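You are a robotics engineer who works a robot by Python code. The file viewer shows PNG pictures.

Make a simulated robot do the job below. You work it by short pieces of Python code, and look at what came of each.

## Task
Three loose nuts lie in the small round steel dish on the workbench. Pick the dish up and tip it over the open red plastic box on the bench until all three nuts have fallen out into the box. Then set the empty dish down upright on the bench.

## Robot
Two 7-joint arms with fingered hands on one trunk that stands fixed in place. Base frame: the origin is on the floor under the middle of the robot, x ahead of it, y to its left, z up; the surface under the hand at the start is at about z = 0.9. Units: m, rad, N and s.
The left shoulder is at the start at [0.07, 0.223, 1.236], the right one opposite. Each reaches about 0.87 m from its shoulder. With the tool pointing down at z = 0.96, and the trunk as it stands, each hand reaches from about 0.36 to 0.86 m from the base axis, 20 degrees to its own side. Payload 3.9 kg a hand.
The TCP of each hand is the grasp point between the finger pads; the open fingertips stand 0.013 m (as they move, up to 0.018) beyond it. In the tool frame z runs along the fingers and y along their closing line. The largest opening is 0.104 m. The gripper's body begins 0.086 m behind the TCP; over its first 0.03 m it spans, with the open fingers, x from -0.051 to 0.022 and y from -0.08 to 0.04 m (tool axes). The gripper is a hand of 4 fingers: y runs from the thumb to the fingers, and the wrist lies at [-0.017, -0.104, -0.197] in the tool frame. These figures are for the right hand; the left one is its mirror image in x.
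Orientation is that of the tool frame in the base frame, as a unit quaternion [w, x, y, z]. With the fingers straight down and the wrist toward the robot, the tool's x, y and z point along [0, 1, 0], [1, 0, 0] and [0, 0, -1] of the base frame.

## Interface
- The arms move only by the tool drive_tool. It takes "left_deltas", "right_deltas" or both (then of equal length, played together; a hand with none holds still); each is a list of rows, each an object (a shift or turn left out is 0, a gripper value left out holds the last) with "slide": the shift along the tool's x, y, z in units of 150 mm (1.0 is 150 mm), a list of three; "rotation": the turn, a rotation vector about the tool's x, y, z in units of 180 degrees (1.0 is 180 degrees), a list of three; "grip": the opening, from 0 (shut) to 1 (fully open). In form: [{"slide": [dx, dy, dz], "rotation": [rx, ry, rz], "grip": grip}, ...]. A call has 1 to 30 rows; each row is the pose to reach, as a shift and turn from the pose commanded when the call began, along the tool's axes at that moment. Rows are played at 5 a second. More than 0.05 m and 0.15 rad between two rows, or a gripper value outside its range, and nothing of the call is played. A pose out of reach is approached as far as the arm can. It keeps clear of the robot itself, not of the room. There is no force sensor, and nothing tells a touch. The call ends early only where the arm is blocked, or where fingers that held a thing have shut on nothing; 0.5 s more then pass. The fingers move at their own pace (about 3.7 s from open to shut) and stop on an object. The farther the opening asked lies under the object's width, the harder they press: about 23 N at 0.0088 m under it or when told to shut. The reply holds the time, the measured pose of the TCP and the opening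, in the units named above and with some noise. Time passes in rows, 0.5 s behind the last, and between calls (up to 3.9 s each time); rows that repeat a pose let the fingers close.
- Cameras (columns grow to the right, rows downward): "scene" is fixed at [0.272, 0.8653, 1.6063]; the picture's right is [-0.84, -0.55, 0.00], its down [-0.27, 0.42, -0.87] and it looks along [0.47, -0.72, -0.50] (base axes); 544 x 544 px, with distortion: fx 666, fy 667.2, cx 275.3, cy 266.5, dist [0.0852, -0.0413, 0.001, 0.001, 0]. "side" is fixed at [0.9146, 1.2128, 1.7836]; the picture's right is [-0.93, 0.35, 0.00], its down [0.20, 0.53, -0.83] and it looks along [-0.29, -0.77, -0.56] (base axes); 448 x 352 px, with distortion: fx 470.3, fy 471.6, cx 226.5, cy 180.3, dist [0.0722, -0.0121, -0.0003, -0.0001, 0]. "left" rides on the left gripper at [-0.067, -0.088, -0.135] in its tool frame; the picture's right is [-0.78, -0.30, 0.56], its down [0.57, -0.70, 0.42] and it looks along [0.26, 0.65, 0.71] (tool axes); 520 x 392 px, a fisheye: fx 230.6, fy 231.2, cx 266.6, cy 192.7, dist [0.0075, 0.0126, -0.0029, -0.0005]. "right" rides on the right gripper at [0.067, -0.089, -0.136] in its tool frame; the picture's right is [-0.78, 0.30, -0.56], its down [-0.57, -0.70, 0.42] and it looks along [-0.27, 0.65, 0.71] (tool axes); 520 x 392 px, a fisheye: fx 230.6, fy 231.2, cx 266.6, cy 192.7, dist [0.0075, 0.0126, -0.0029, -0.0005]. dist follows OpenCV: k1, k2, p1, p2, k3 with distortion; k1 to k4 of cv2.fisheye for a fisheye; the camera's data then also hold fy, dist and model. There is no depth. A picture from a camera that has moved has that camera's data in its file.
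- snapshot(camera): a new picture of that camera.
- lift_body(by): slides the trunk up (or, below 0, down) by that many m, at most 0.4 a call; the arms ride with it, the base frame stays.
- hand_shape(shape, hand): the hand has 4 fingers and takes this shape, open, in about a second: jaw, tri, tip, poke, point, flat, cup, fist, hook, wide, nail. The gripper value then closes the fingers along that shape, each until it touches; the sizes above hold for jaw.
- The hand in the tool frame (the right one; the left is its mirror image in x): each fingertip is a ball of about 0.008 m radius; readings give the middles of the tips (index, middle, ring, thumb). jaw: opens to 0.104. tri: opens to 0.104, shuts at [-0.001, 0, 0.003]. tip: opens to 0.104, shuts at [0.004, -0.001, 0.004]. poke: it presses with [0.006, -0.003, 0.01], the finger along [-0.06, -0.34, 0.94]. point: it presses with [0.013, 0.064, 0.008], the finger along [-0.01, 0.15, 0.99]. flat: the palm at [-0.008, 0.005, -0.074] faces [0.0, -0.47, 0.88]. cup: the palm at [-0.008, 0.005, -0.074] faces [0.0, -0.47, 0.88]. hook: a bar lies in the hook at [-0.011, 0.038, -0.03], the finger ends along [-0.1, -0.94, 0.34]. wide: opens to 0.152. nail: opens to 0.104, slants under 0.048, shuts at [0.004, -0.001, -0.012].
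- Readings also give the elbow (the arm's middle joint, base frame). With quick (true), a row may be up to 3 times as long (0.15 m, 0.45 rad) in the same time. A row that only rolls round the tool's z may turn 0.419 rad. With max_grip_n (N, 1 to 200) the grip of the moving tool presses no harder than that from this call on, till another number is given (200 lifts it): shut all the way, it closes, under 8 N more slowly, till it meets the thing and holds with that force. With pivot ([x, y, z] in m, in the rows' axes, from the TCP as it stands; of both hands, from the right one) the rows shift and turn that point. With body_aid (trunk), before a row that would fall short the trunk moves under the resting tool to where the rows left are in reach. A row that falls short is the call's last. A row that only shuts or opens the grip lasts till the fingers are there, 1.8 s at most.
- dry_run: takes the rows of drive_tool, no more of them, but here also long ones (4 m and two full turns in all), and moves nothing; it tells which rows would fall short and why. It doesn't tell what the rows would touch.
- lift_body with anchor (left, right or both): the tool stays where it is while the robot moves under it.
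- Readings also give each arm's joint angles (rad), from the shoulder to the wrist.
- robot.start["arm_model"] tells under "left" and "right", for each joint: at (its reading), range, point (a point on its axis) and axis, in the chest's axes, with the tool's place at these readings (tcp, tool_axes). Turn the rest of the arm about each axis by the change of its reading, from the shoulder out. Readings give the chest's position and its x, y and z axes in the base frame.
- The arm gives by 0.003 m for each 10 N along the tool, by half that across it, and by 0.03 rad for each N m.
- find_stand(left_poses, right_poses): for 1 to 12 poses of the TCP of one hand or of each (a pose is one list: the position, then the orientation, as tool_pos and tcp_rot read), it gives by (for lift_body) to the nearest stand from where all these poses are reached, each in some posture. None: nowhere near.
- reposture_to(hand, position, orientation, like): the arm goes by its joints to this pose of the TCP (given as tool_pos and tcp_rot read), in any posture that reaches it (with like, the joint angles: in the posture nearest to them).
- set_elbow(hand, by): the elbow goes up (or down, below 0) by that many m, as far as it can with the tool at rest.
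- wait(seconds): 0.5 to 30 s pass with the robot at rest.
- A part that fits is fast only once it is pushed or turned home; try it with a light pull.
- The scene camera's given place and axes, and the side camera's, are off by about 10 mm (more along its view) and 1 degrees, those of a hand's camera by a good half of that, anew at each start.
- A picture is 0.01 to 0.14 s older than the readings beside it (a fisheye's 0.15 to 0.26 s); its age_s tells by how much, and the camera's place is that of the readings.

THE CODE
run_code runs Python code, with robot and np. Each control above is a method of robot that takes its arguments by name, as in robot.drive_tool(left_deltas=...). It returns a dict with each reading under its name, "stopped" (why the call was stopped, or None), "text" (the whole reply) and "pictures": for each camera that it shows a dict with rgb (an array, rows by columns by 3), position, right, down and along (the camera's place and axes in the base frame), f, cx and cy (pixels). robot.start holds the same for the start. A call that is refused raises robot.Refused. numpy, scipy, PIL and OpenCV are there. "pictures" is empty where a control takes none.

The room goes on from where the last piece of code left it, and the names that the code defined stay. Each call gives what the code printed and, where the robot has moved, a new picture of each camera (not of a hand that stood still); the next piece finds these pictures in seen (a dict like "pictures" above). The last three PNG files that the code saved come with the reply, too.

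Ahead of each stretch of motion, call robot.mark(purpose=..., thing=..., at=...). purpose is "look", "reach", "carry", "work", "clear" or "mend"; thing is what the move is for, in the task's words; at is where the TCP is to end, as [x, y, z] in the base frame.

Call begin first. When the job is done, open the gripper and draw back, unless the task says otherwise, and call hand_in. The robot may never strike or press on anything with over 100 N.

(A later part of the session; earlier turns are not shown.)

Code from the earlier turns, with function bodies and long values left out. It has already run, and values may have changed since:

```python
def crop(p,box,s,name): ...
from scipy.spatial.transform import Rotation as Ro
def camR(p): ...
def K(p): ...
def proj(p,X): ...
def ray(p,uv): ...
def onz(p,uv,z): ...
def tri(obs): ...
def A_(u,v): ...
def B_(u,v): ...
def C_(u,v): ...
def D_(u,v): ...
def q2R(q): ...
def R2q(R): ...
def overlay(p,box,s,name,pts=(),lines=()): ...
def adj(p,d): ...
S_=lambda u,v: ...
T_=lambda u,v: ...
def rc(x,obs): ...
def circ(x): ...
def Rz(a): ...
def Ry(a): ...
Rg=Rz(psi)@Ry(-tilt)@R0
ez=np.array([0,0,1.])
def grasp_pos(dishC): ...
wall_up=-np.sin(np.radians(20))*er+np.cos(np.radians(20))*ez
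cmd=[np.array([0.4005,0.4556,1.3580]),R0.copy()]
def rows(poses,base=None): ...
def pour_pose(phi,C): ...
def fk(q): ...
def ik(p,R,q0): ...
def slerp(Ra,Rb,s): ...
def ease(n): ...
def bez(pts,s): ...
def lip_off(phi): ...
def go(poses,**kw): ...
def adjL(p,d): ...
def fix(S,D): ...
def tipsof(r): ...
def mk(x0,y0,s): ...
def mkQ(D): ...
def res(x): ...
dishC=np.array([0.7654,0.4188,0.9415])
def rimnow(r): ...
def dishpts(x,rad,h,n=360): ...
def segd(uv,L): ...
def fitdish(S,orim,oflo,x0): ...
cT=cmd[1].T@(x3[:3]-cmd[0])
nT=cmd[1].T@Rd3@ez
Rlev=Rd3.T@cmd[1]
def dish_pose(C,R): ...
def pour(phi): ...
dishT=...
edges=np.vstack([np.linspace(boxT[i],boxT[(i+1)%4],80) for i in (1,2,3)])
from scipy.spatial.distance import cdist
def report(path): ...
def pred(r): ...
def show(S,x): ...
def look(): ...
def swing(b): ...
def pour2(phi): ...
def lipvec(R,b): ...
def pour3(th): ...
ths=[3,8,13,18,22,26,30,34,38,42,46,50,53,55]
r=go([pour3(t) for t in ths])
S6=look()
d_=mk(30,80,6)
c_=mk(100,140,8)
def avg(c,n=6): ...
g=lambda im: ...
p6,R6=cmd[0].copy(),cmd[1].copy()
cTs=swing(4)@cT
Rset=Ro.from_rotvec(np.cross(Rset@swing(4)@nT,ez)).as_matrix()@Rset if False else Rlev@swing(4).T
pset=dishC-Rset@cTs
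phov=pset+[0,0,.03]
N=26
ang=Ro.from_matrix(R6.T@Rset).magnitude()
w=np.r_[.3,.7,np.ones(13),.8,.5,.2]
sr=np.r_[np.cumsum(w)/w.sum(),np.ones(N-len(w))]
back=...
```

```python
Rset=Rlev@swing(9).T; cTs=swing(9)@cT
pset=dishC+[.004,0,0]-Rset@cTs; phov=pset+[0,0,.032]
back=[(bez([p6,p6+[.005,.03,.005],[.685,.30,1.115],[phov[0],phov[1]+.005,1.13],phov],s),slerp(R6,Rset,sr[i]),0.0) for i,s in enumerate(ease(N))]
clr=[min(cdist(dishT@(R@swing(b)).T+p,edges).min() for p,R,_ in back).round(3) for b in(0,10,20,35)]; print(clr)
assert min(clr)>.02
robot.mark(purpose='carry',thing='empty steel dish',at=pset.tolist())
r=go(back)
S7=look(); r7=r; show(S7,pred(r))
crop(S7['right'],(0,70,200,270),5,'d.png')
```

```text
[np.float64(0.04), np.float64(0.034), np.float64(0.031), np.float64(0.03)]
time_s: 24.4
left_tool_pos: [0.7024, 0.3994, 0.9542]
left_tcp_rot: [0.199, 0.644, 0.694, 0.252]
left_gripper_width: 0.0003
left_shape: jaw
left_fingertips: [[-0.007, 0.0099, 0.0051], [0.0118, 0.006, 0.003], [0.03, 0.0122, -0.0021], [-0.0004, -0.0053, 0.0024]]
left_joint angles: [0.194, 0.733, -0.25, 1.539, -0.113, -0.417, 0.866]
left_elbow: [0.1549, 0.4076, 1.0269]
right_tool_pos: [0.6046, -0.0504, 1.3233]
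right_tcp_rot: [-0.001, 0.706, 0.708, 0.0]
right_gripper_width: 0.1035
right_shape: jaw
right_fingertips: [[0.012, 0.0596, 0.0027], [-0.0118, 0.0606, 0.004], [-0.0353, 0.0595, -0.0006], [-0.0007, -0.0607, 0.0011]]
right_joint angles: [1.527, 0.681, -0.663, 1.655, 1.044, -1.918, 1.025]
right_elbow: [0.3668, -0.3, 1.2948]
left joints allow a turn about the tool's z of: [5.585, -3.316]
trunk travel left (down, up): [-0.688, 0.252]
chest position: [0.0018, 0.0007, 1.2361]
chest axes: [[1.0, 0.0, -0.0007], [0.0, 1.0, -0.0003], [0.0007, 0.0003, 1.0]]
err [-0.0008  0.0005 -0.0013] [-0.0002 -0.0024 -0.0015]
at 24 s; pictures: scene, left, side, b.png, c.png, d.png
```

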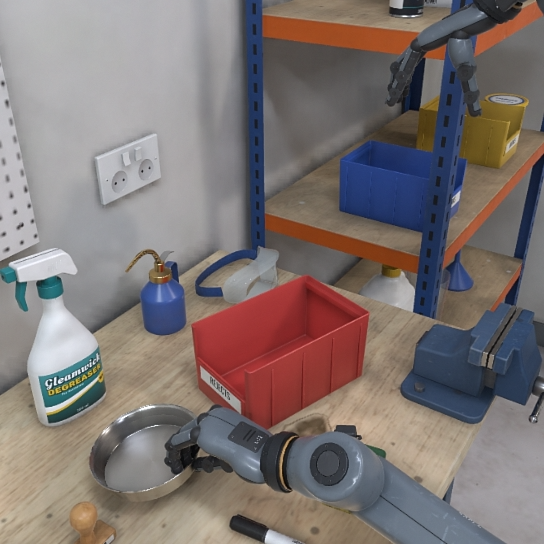

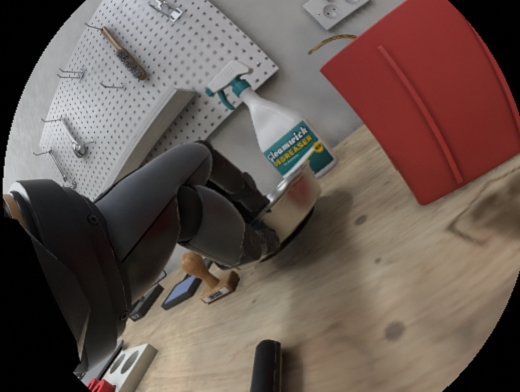

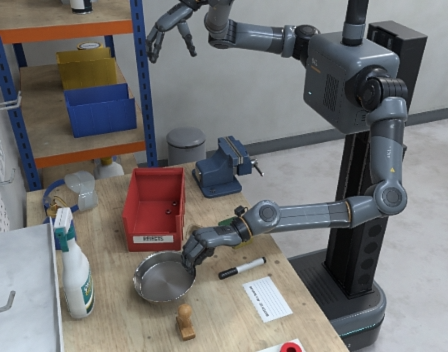

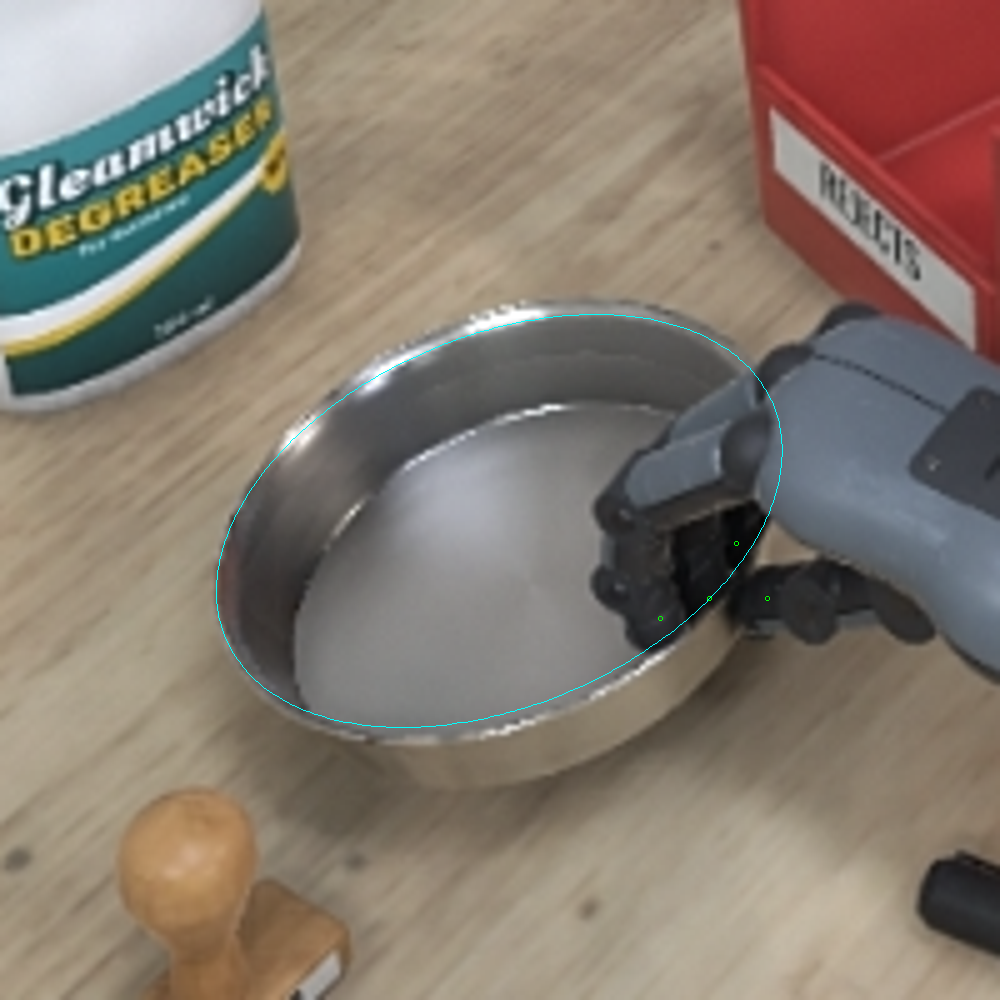

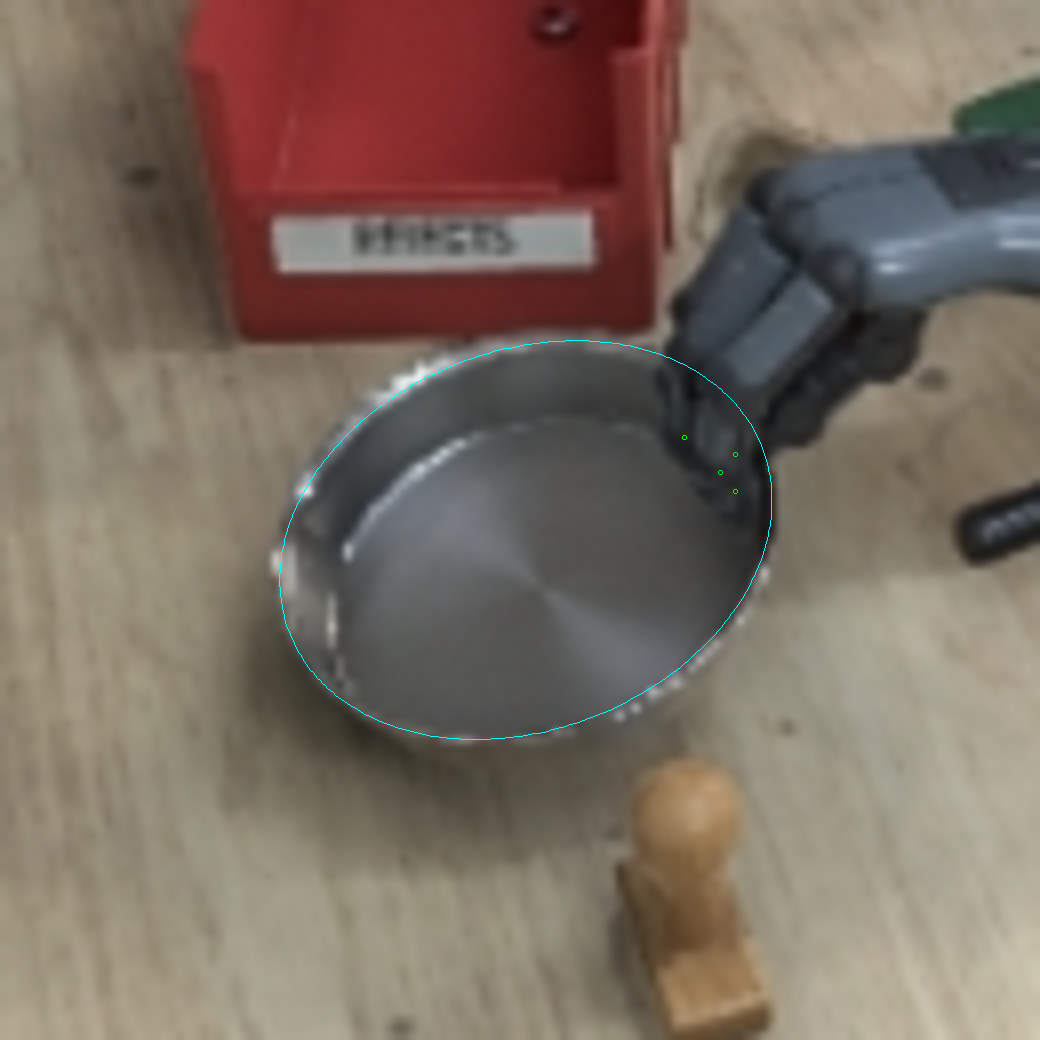

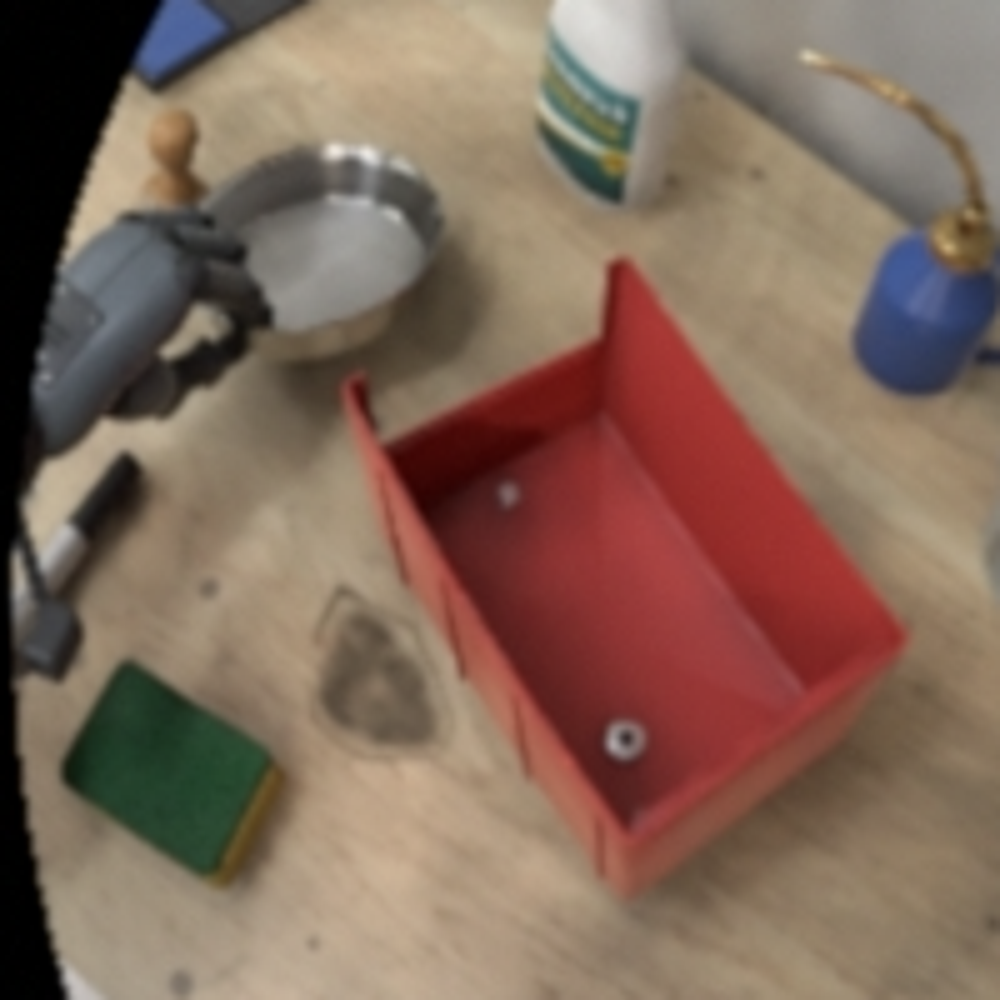

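```python
xp=pred(r)
u,v=proj(S7['scene'],xp[:3])[0].astype(int); b_=mk(u-100,v-100,5)
u,v=proj(S7['side'],xp[:3])[0].astype(int); c_=mk(u-65,v-65,8)
o={'scene':[b_(*x) for x in[(216,595),(240,500),(295,428),(385,358),(490,311),(580,299),(690,319),(745,360),(250,690),(340,736),(420,742),(510,729),(610,690),(700,625)]],
'side':[c_(*x) for x in[(275,565),(302,485),(405,375),(480,343),(570,333),(650,345),(775,520),(745,620),(670,688),(600,722),(480,744),(370,722),(300,660)]],
'right':[D_(*x) for x in[(215,195),(275,158),(345,146),(410,165),(443,225),(415,285),(350,317)]]}
of={'scene':[b_(*x) for x in[(296,620),(340,525),(420,455),(530,410),(630,406)]],'side':[c_(*x) for x in[(331,630),(348,550),(420,470),(520,428),(620,426)]]}
x7=fitdish(S7,o,of,xp); print(xp)
print('foot low',dishpts(x7,.042,-.041)[:,2].min())
Rd7=Ro.from_rotvec([x7[3],x7[4],0]).as_matrix()
pin=np.array(r['left_tool_pos'])+cmd[1]@[0,.001,.003]
print('pinch in dish frame',Rd7.T@(pin-x7[:3]),'at grasp',np.array([0.6992,0.4021,0.926])+Rg@[0,.001,.003]-dishC)
print('third nut',onz(S7['right'],D_(508,494),.913))
```

```text
[ 0.7706  0.42    0.9611 -0.1106  0.1049] [-6.33438932  6.00881979] 0.41999138974096545
[ 0.77045288  0.41983004  0.96128874 -0.04851718  0.14706857]
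foot low 0.914153018882162
pinch in dish frame [-0.06421118 -0.01880332 -0.01761696] at grasp [-0.06403411 -0.01651051 -0.01779631]
third nut [0.75268735 0.24396606 0.913     ]
at 24 s; pictures: none, as the robot has not moved
```

```python
p7,R7=cmd[0].copy(),cmd[1].copy()
pinT=np.array([0,.001,.003]); pin0=p7+R7@pinT; pin1=np.array([pin0[0],pin0[1],0.9240])
rad=np.array([.96,.28,0]); tan=np.array([-.28,.96,0])
down=[]
for s,s2 in zip(ease(7),[0,0,.05,.25,.55,.85,1]):
    R=Ro.from_rotvec(tan*np.radians(8)*s2).as_matrix()@Ro.from_rotvec(rad*.075*min(1,s*1.6)).as_matrix()@R7
    down.append((pin0+(pin1-pin0)*s-R@pinT,R,0.0))
print(down[-1][0],down[-1][1].round(3))
robot.mark(purpose='carry',thing='empty steel dish',at=down[-1][0].tolist())
r=go(down)
S8=look(); show(S8,np.array([pin1[0]+.0642,pin1[1]+.0188,.9415,0,0]))
```

```text
[0.70352809 0.39881982 0.92614818] [[-0.076  0.879  0.47 ]
 [ 0.993  0.022  0.119]
 [ 0.095  0.476 -0.875]]
time_s: 26.2
left_tool_pos: [0.7027, 0.3993, 0.9269]
left_tcp_rot: [0.134, 0.667, 0.701, 0.213]
left_gripper_width: 0.0007
left_shape: jaw
left_fingertips: [[-0.0079, 0.0086, 0.0028], [0.0118, 0.006, 0.003], [0.0299, 0.0111, -0.0016], [-0.0004, -0.0053, 0.0024]]
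left_joint angles: [0.274, 0.85, -0.401, 1.513, 0.065, -0.524, 0.827]
left_elbow: [0.1696, 0.4264, 1.0507]
right_tool_pos: [0.6043, -0.0507, 1.3233]
right_tcp_rot: [-0.001, 0.707, 0.707, 0.0]
right_gripper_width: 0.1035
right_shape: jaw
right_fingertips: [[0.012, 0.0596, 0.0027], [-0.0118, 0.0606, 0.004], [-0.0353, 0.0595, -0.0006], [-0.0007, -0.0607, 0.0011]]
right_joint angles: [1.529, 0.681, -0.663, 1.653, 1.044, -1.92, 1.025]
right_elbow: [0.3647, -0.2995, 1.2914]
left joints allow a turn about the tool's z of: [0.524, -2.967]
trunk travel left (down, up): [-0.688, 0.252]
chest position: [0.001, 0.0001, 1.236]
chest axes: [[1.0, 0.0, -0.0004], [0.0, 1.0, -0.0002], [0.0004, 0.0002, 1.0]]
err [-0.0008  0.0005  0.0008] [ 0.0019 -0.0022 -0.0022]
at 26 s; pictures: scene, left, side, a.png, b.png, c.png
```

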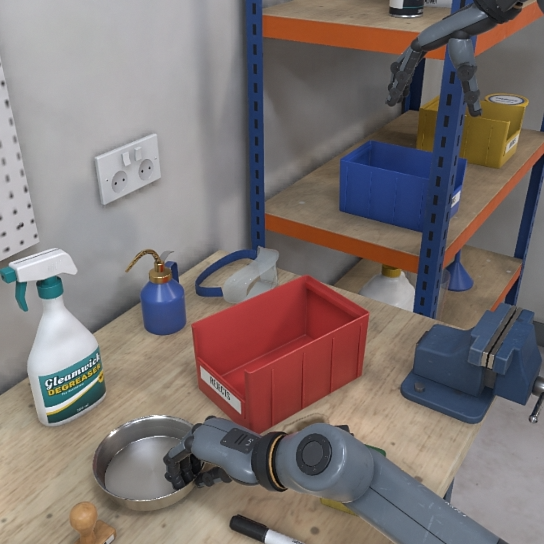

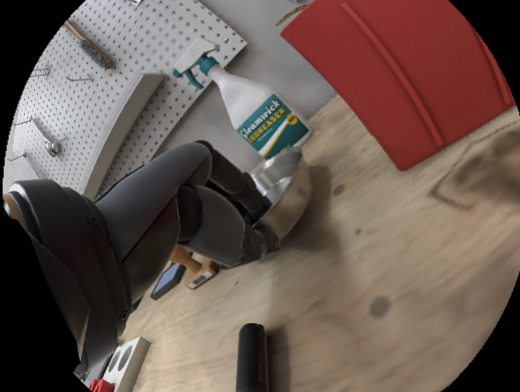

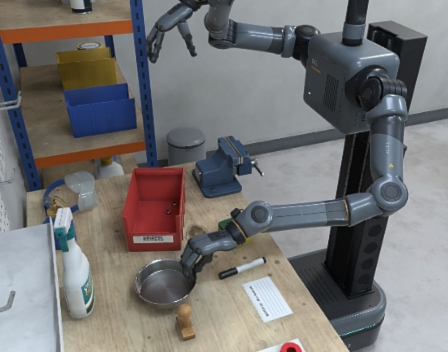

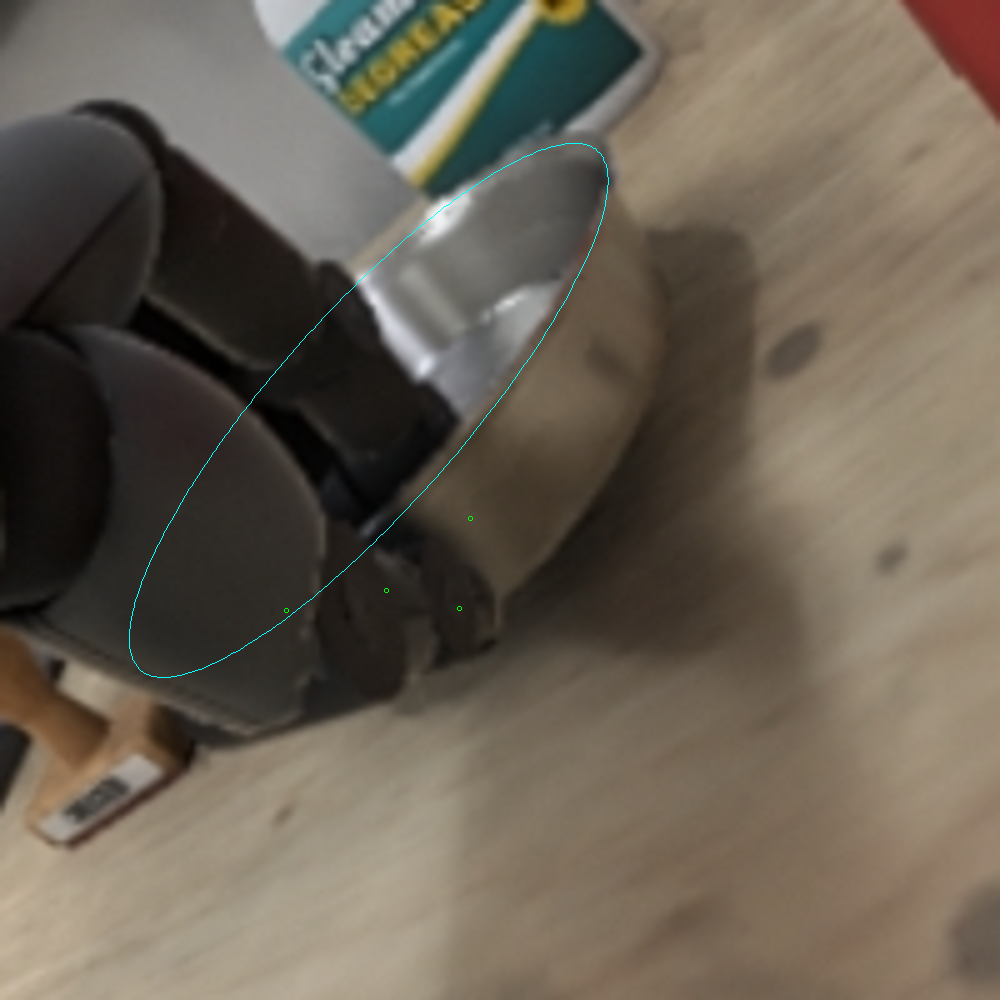

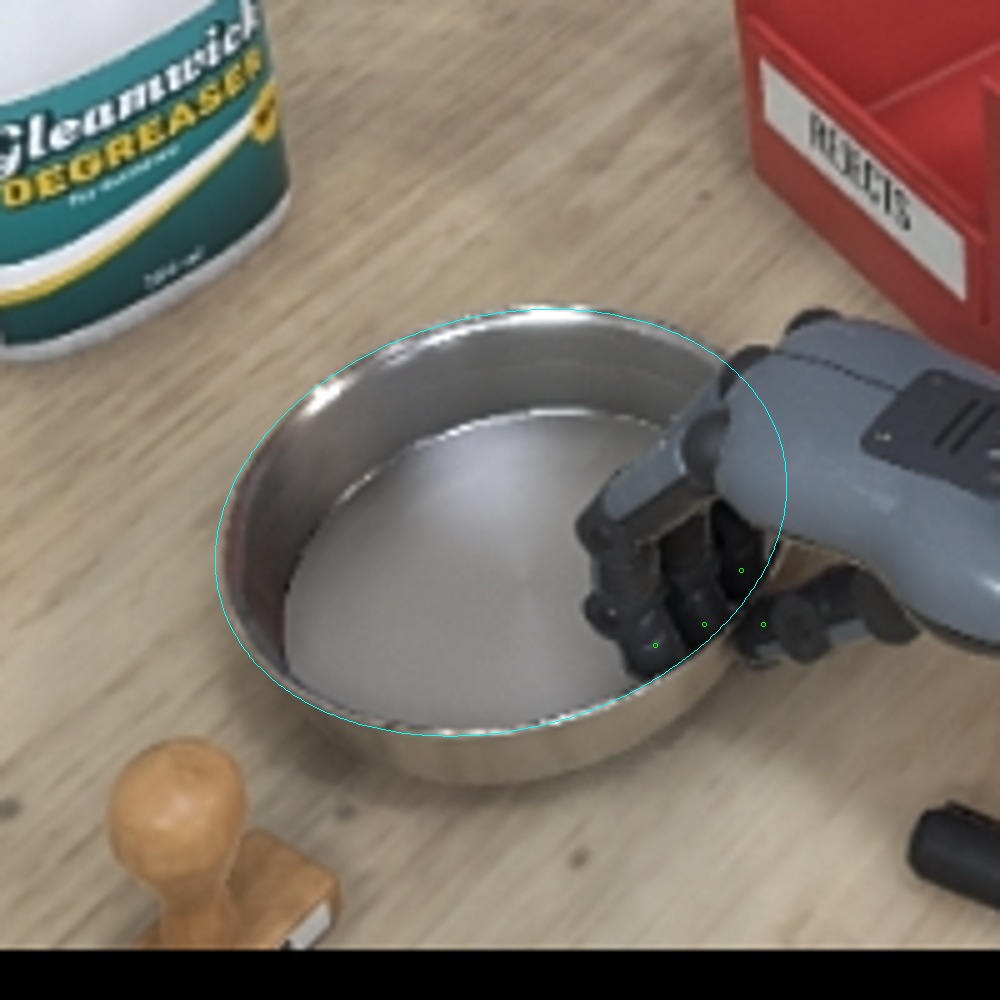

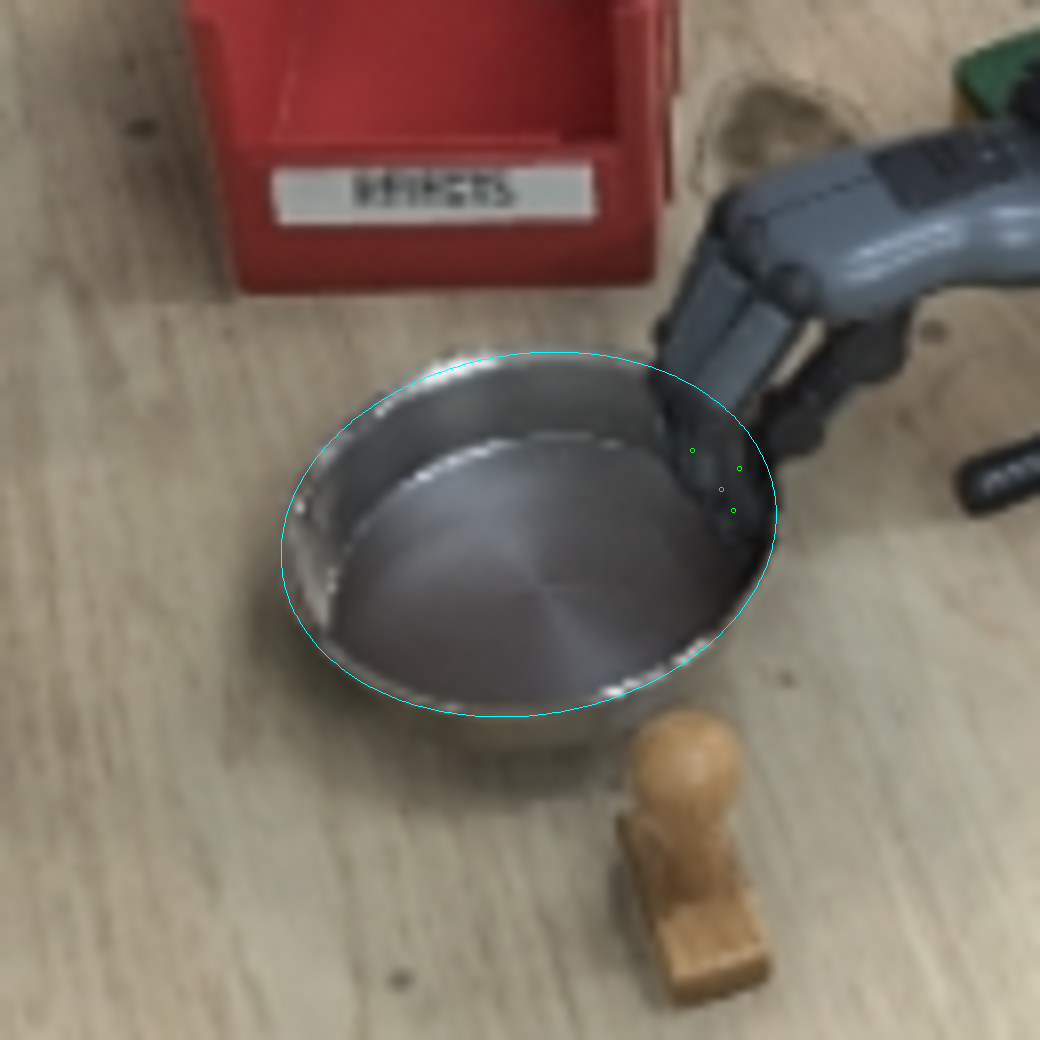

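```python
p8,R8=cmd[0].copy(),cmd[1].copy()
pend=np.array([.58,.42,1.12])
robot.mark(purpose='clear',thing='empty steel dish',at=pend.tolist())
n=14
out=[(p8,R8,0.22)]+[(bez([p8,p8+.12*wall_up,pend],s),R8,float(np.interp(i,[1,n-1],[.22,1]))) for i,s in enumerate(ease(n))]
r=go(out)
S9=look()
crop({'rgb':avg('right')},(0,70,200,270),5,'a.png')
crop({'rgb':avg('side')},(100,150,280,352),5,'b.png')
crop({'rgb':avg('right')},(80,150,150,240),12,'c.png')
```

```text
time_s: 30.8
left_tool_pos: [0.5804, 0.4201, 1.1219]
left_tcp_rot: [0.134, 0.667, 0.702, 0.21]
left_gripper_width: 0.0941
left_shape: jaw
left_fingertips: [[-0.0125, 0.0583, 0.0026], [0.0116, 0.0596, 0.0047], [0.0352, 0.06, 0.0004], [0.0005, -0.0595, 0.0008]]
left_joint angles: [-0.202, 1.335, 0.175, 2.178, 0.557, -0.801, 0.815]
left_elbow: [0.0647, 0.5057, 1.1696]
right_tool_pos: [0.604, -0.0506, 1.3235]
right_tcp_rot: [-0.001, 0.706, 0.708, 0.0]
right_gripper_width: 0.1035
right_shape: jaw
right_fingertips: [[0.012, 0.0596, 0.0027], [-0.0118, 0.0606, 0.004], [-0.0353, 0.0595, -0.0006], [-0.0007, -0.0607, 0.0011]]
right_joint angles: [1.529, 0.681, -0.663, 1.653, 1.044, -1.92, 1.025]
right_elbow: [0.3663, -0.2987, 1.2952]
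left joints allow a turn about the tool's z of: [0.524, -2.094]
trunk travel left (down, up): [-0.688, 0.252]
chest position: [0.0007, 0.0001, 1.236]
chest axes: [[1.0, 0.0, -0.0002], [0.0, 1.0, -0.0001], [0.0002, 0.0001, 1.0]]
err [0.0004 0.0001 0.0019] [-0.0027  0.002  -0.0017]
at 43 s; pictures: scene, left, side, a.png, b.png, c.png
```

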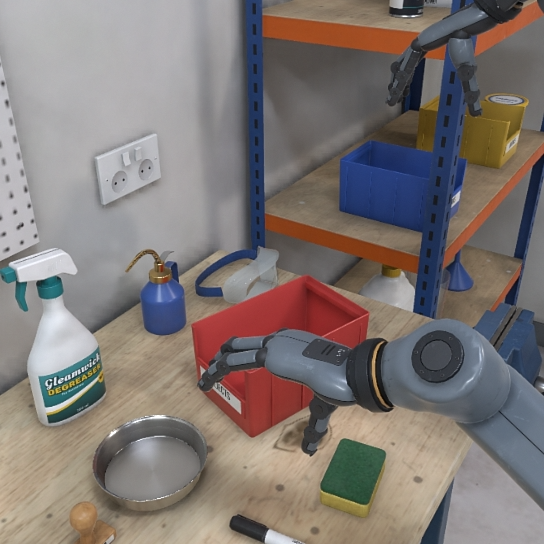

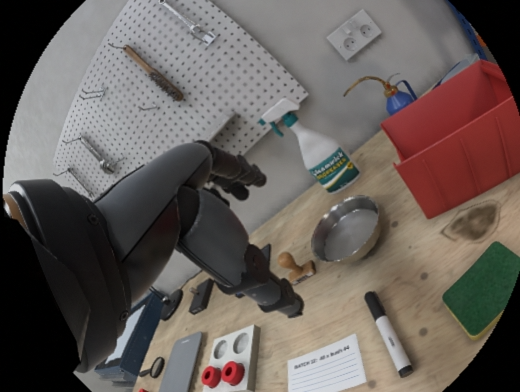

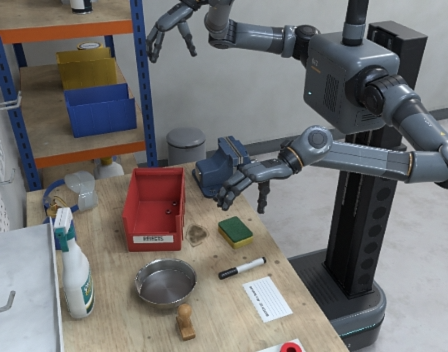

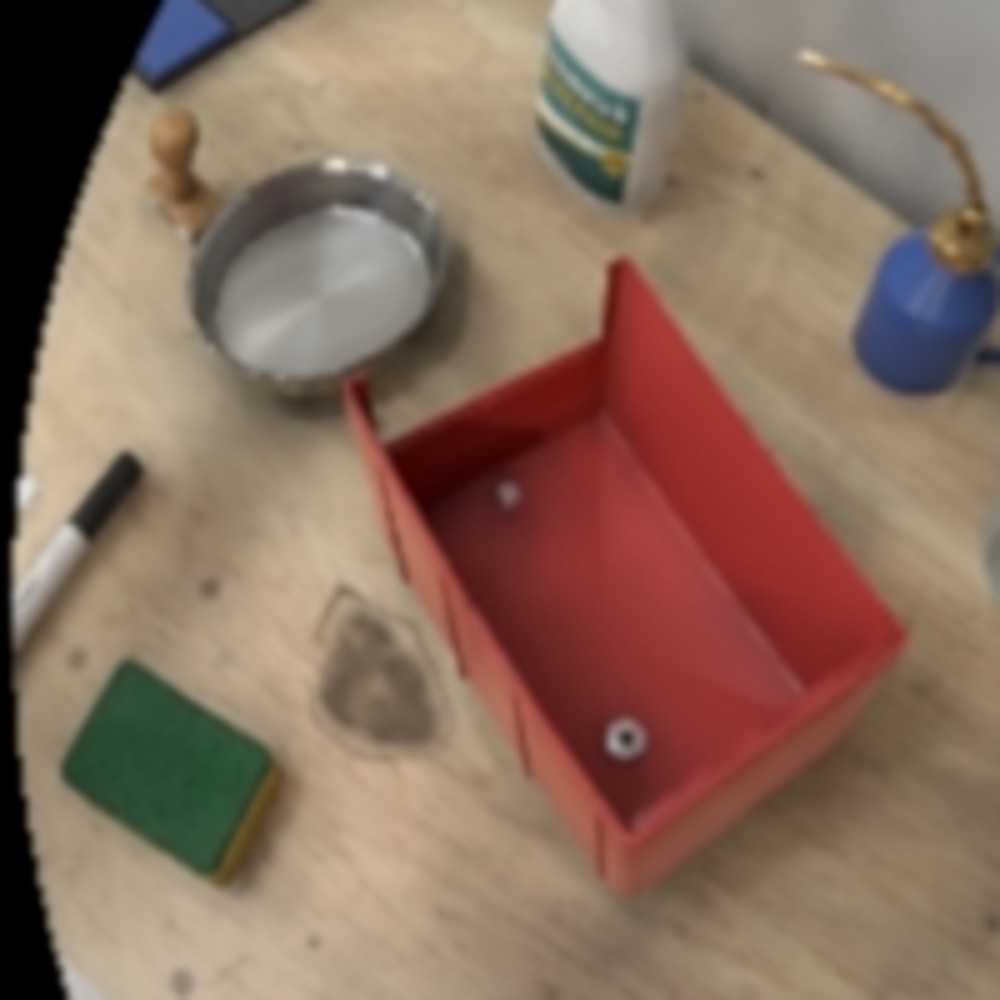

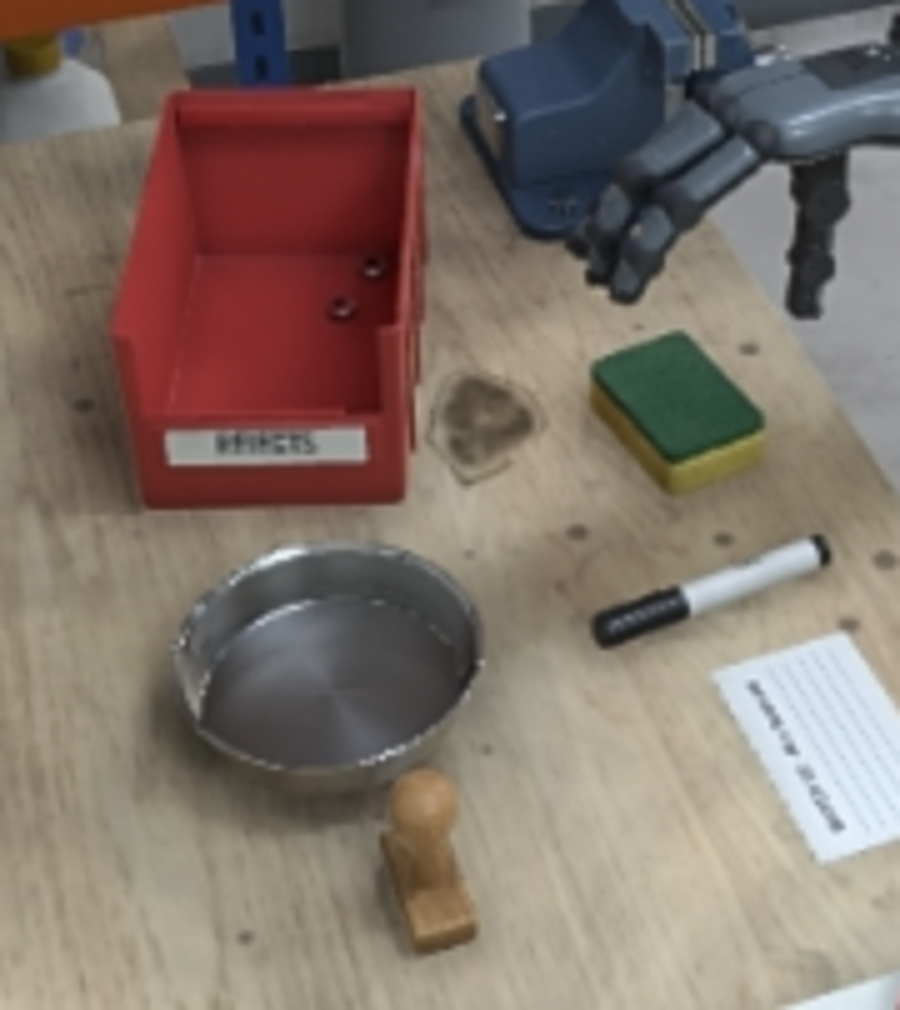

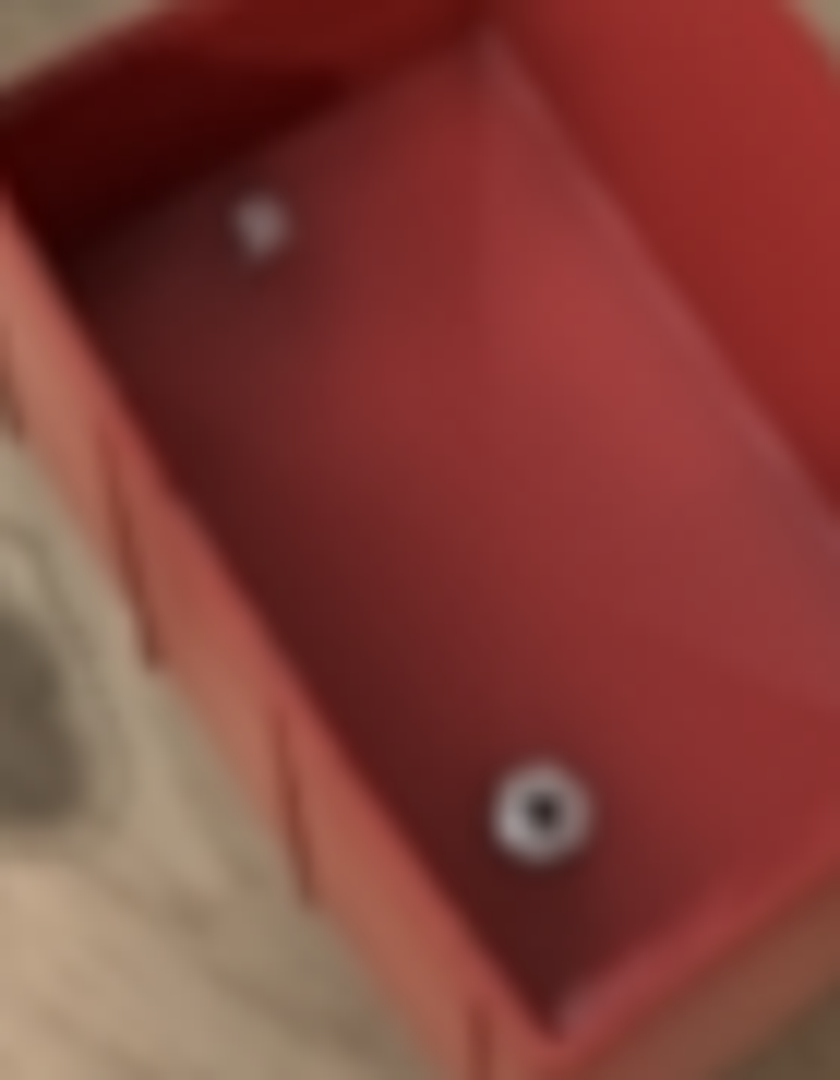

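```python
a=robot.snapshot(camera='right'); print(a['text'][:400])
crop({'rgb':avg('right',3)},(80,150,150,240),12,'a.png')
print(robot.snapshot(camera='side')['text'][:200])
```

```text
taken
taken
at 47 s; pictures: a.png
```

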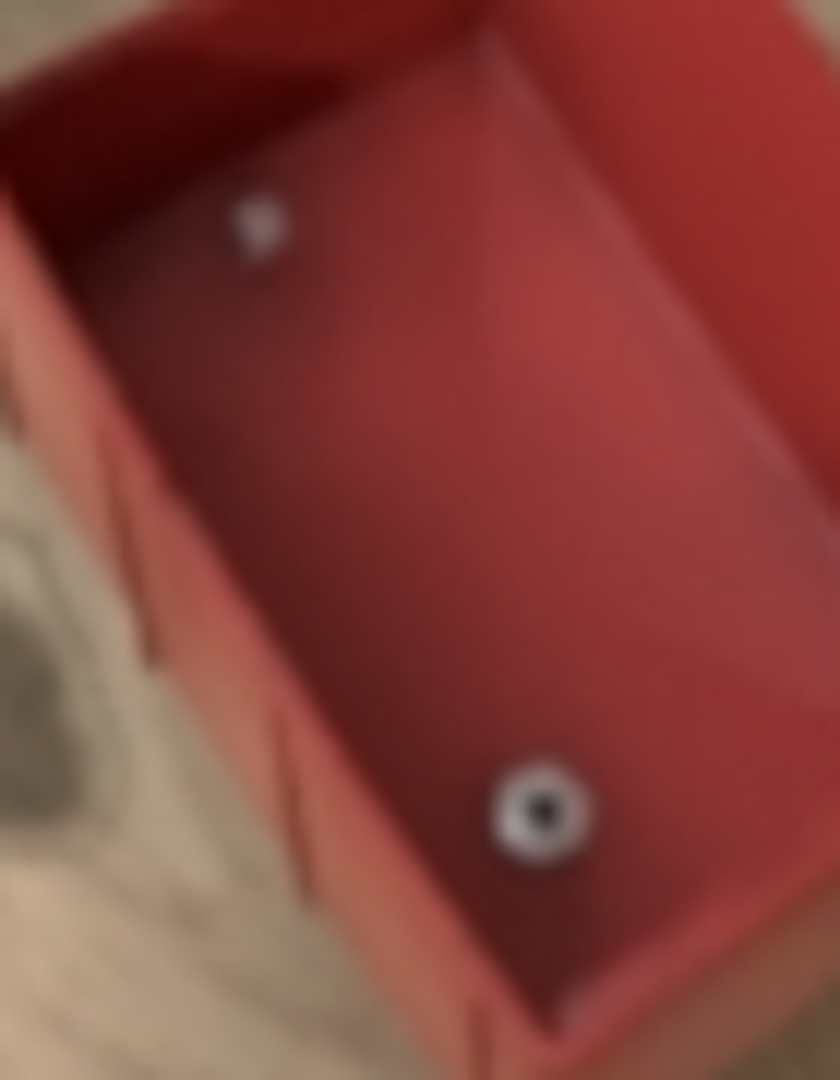

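Request:
hand_in()

```text
Handed in.
```

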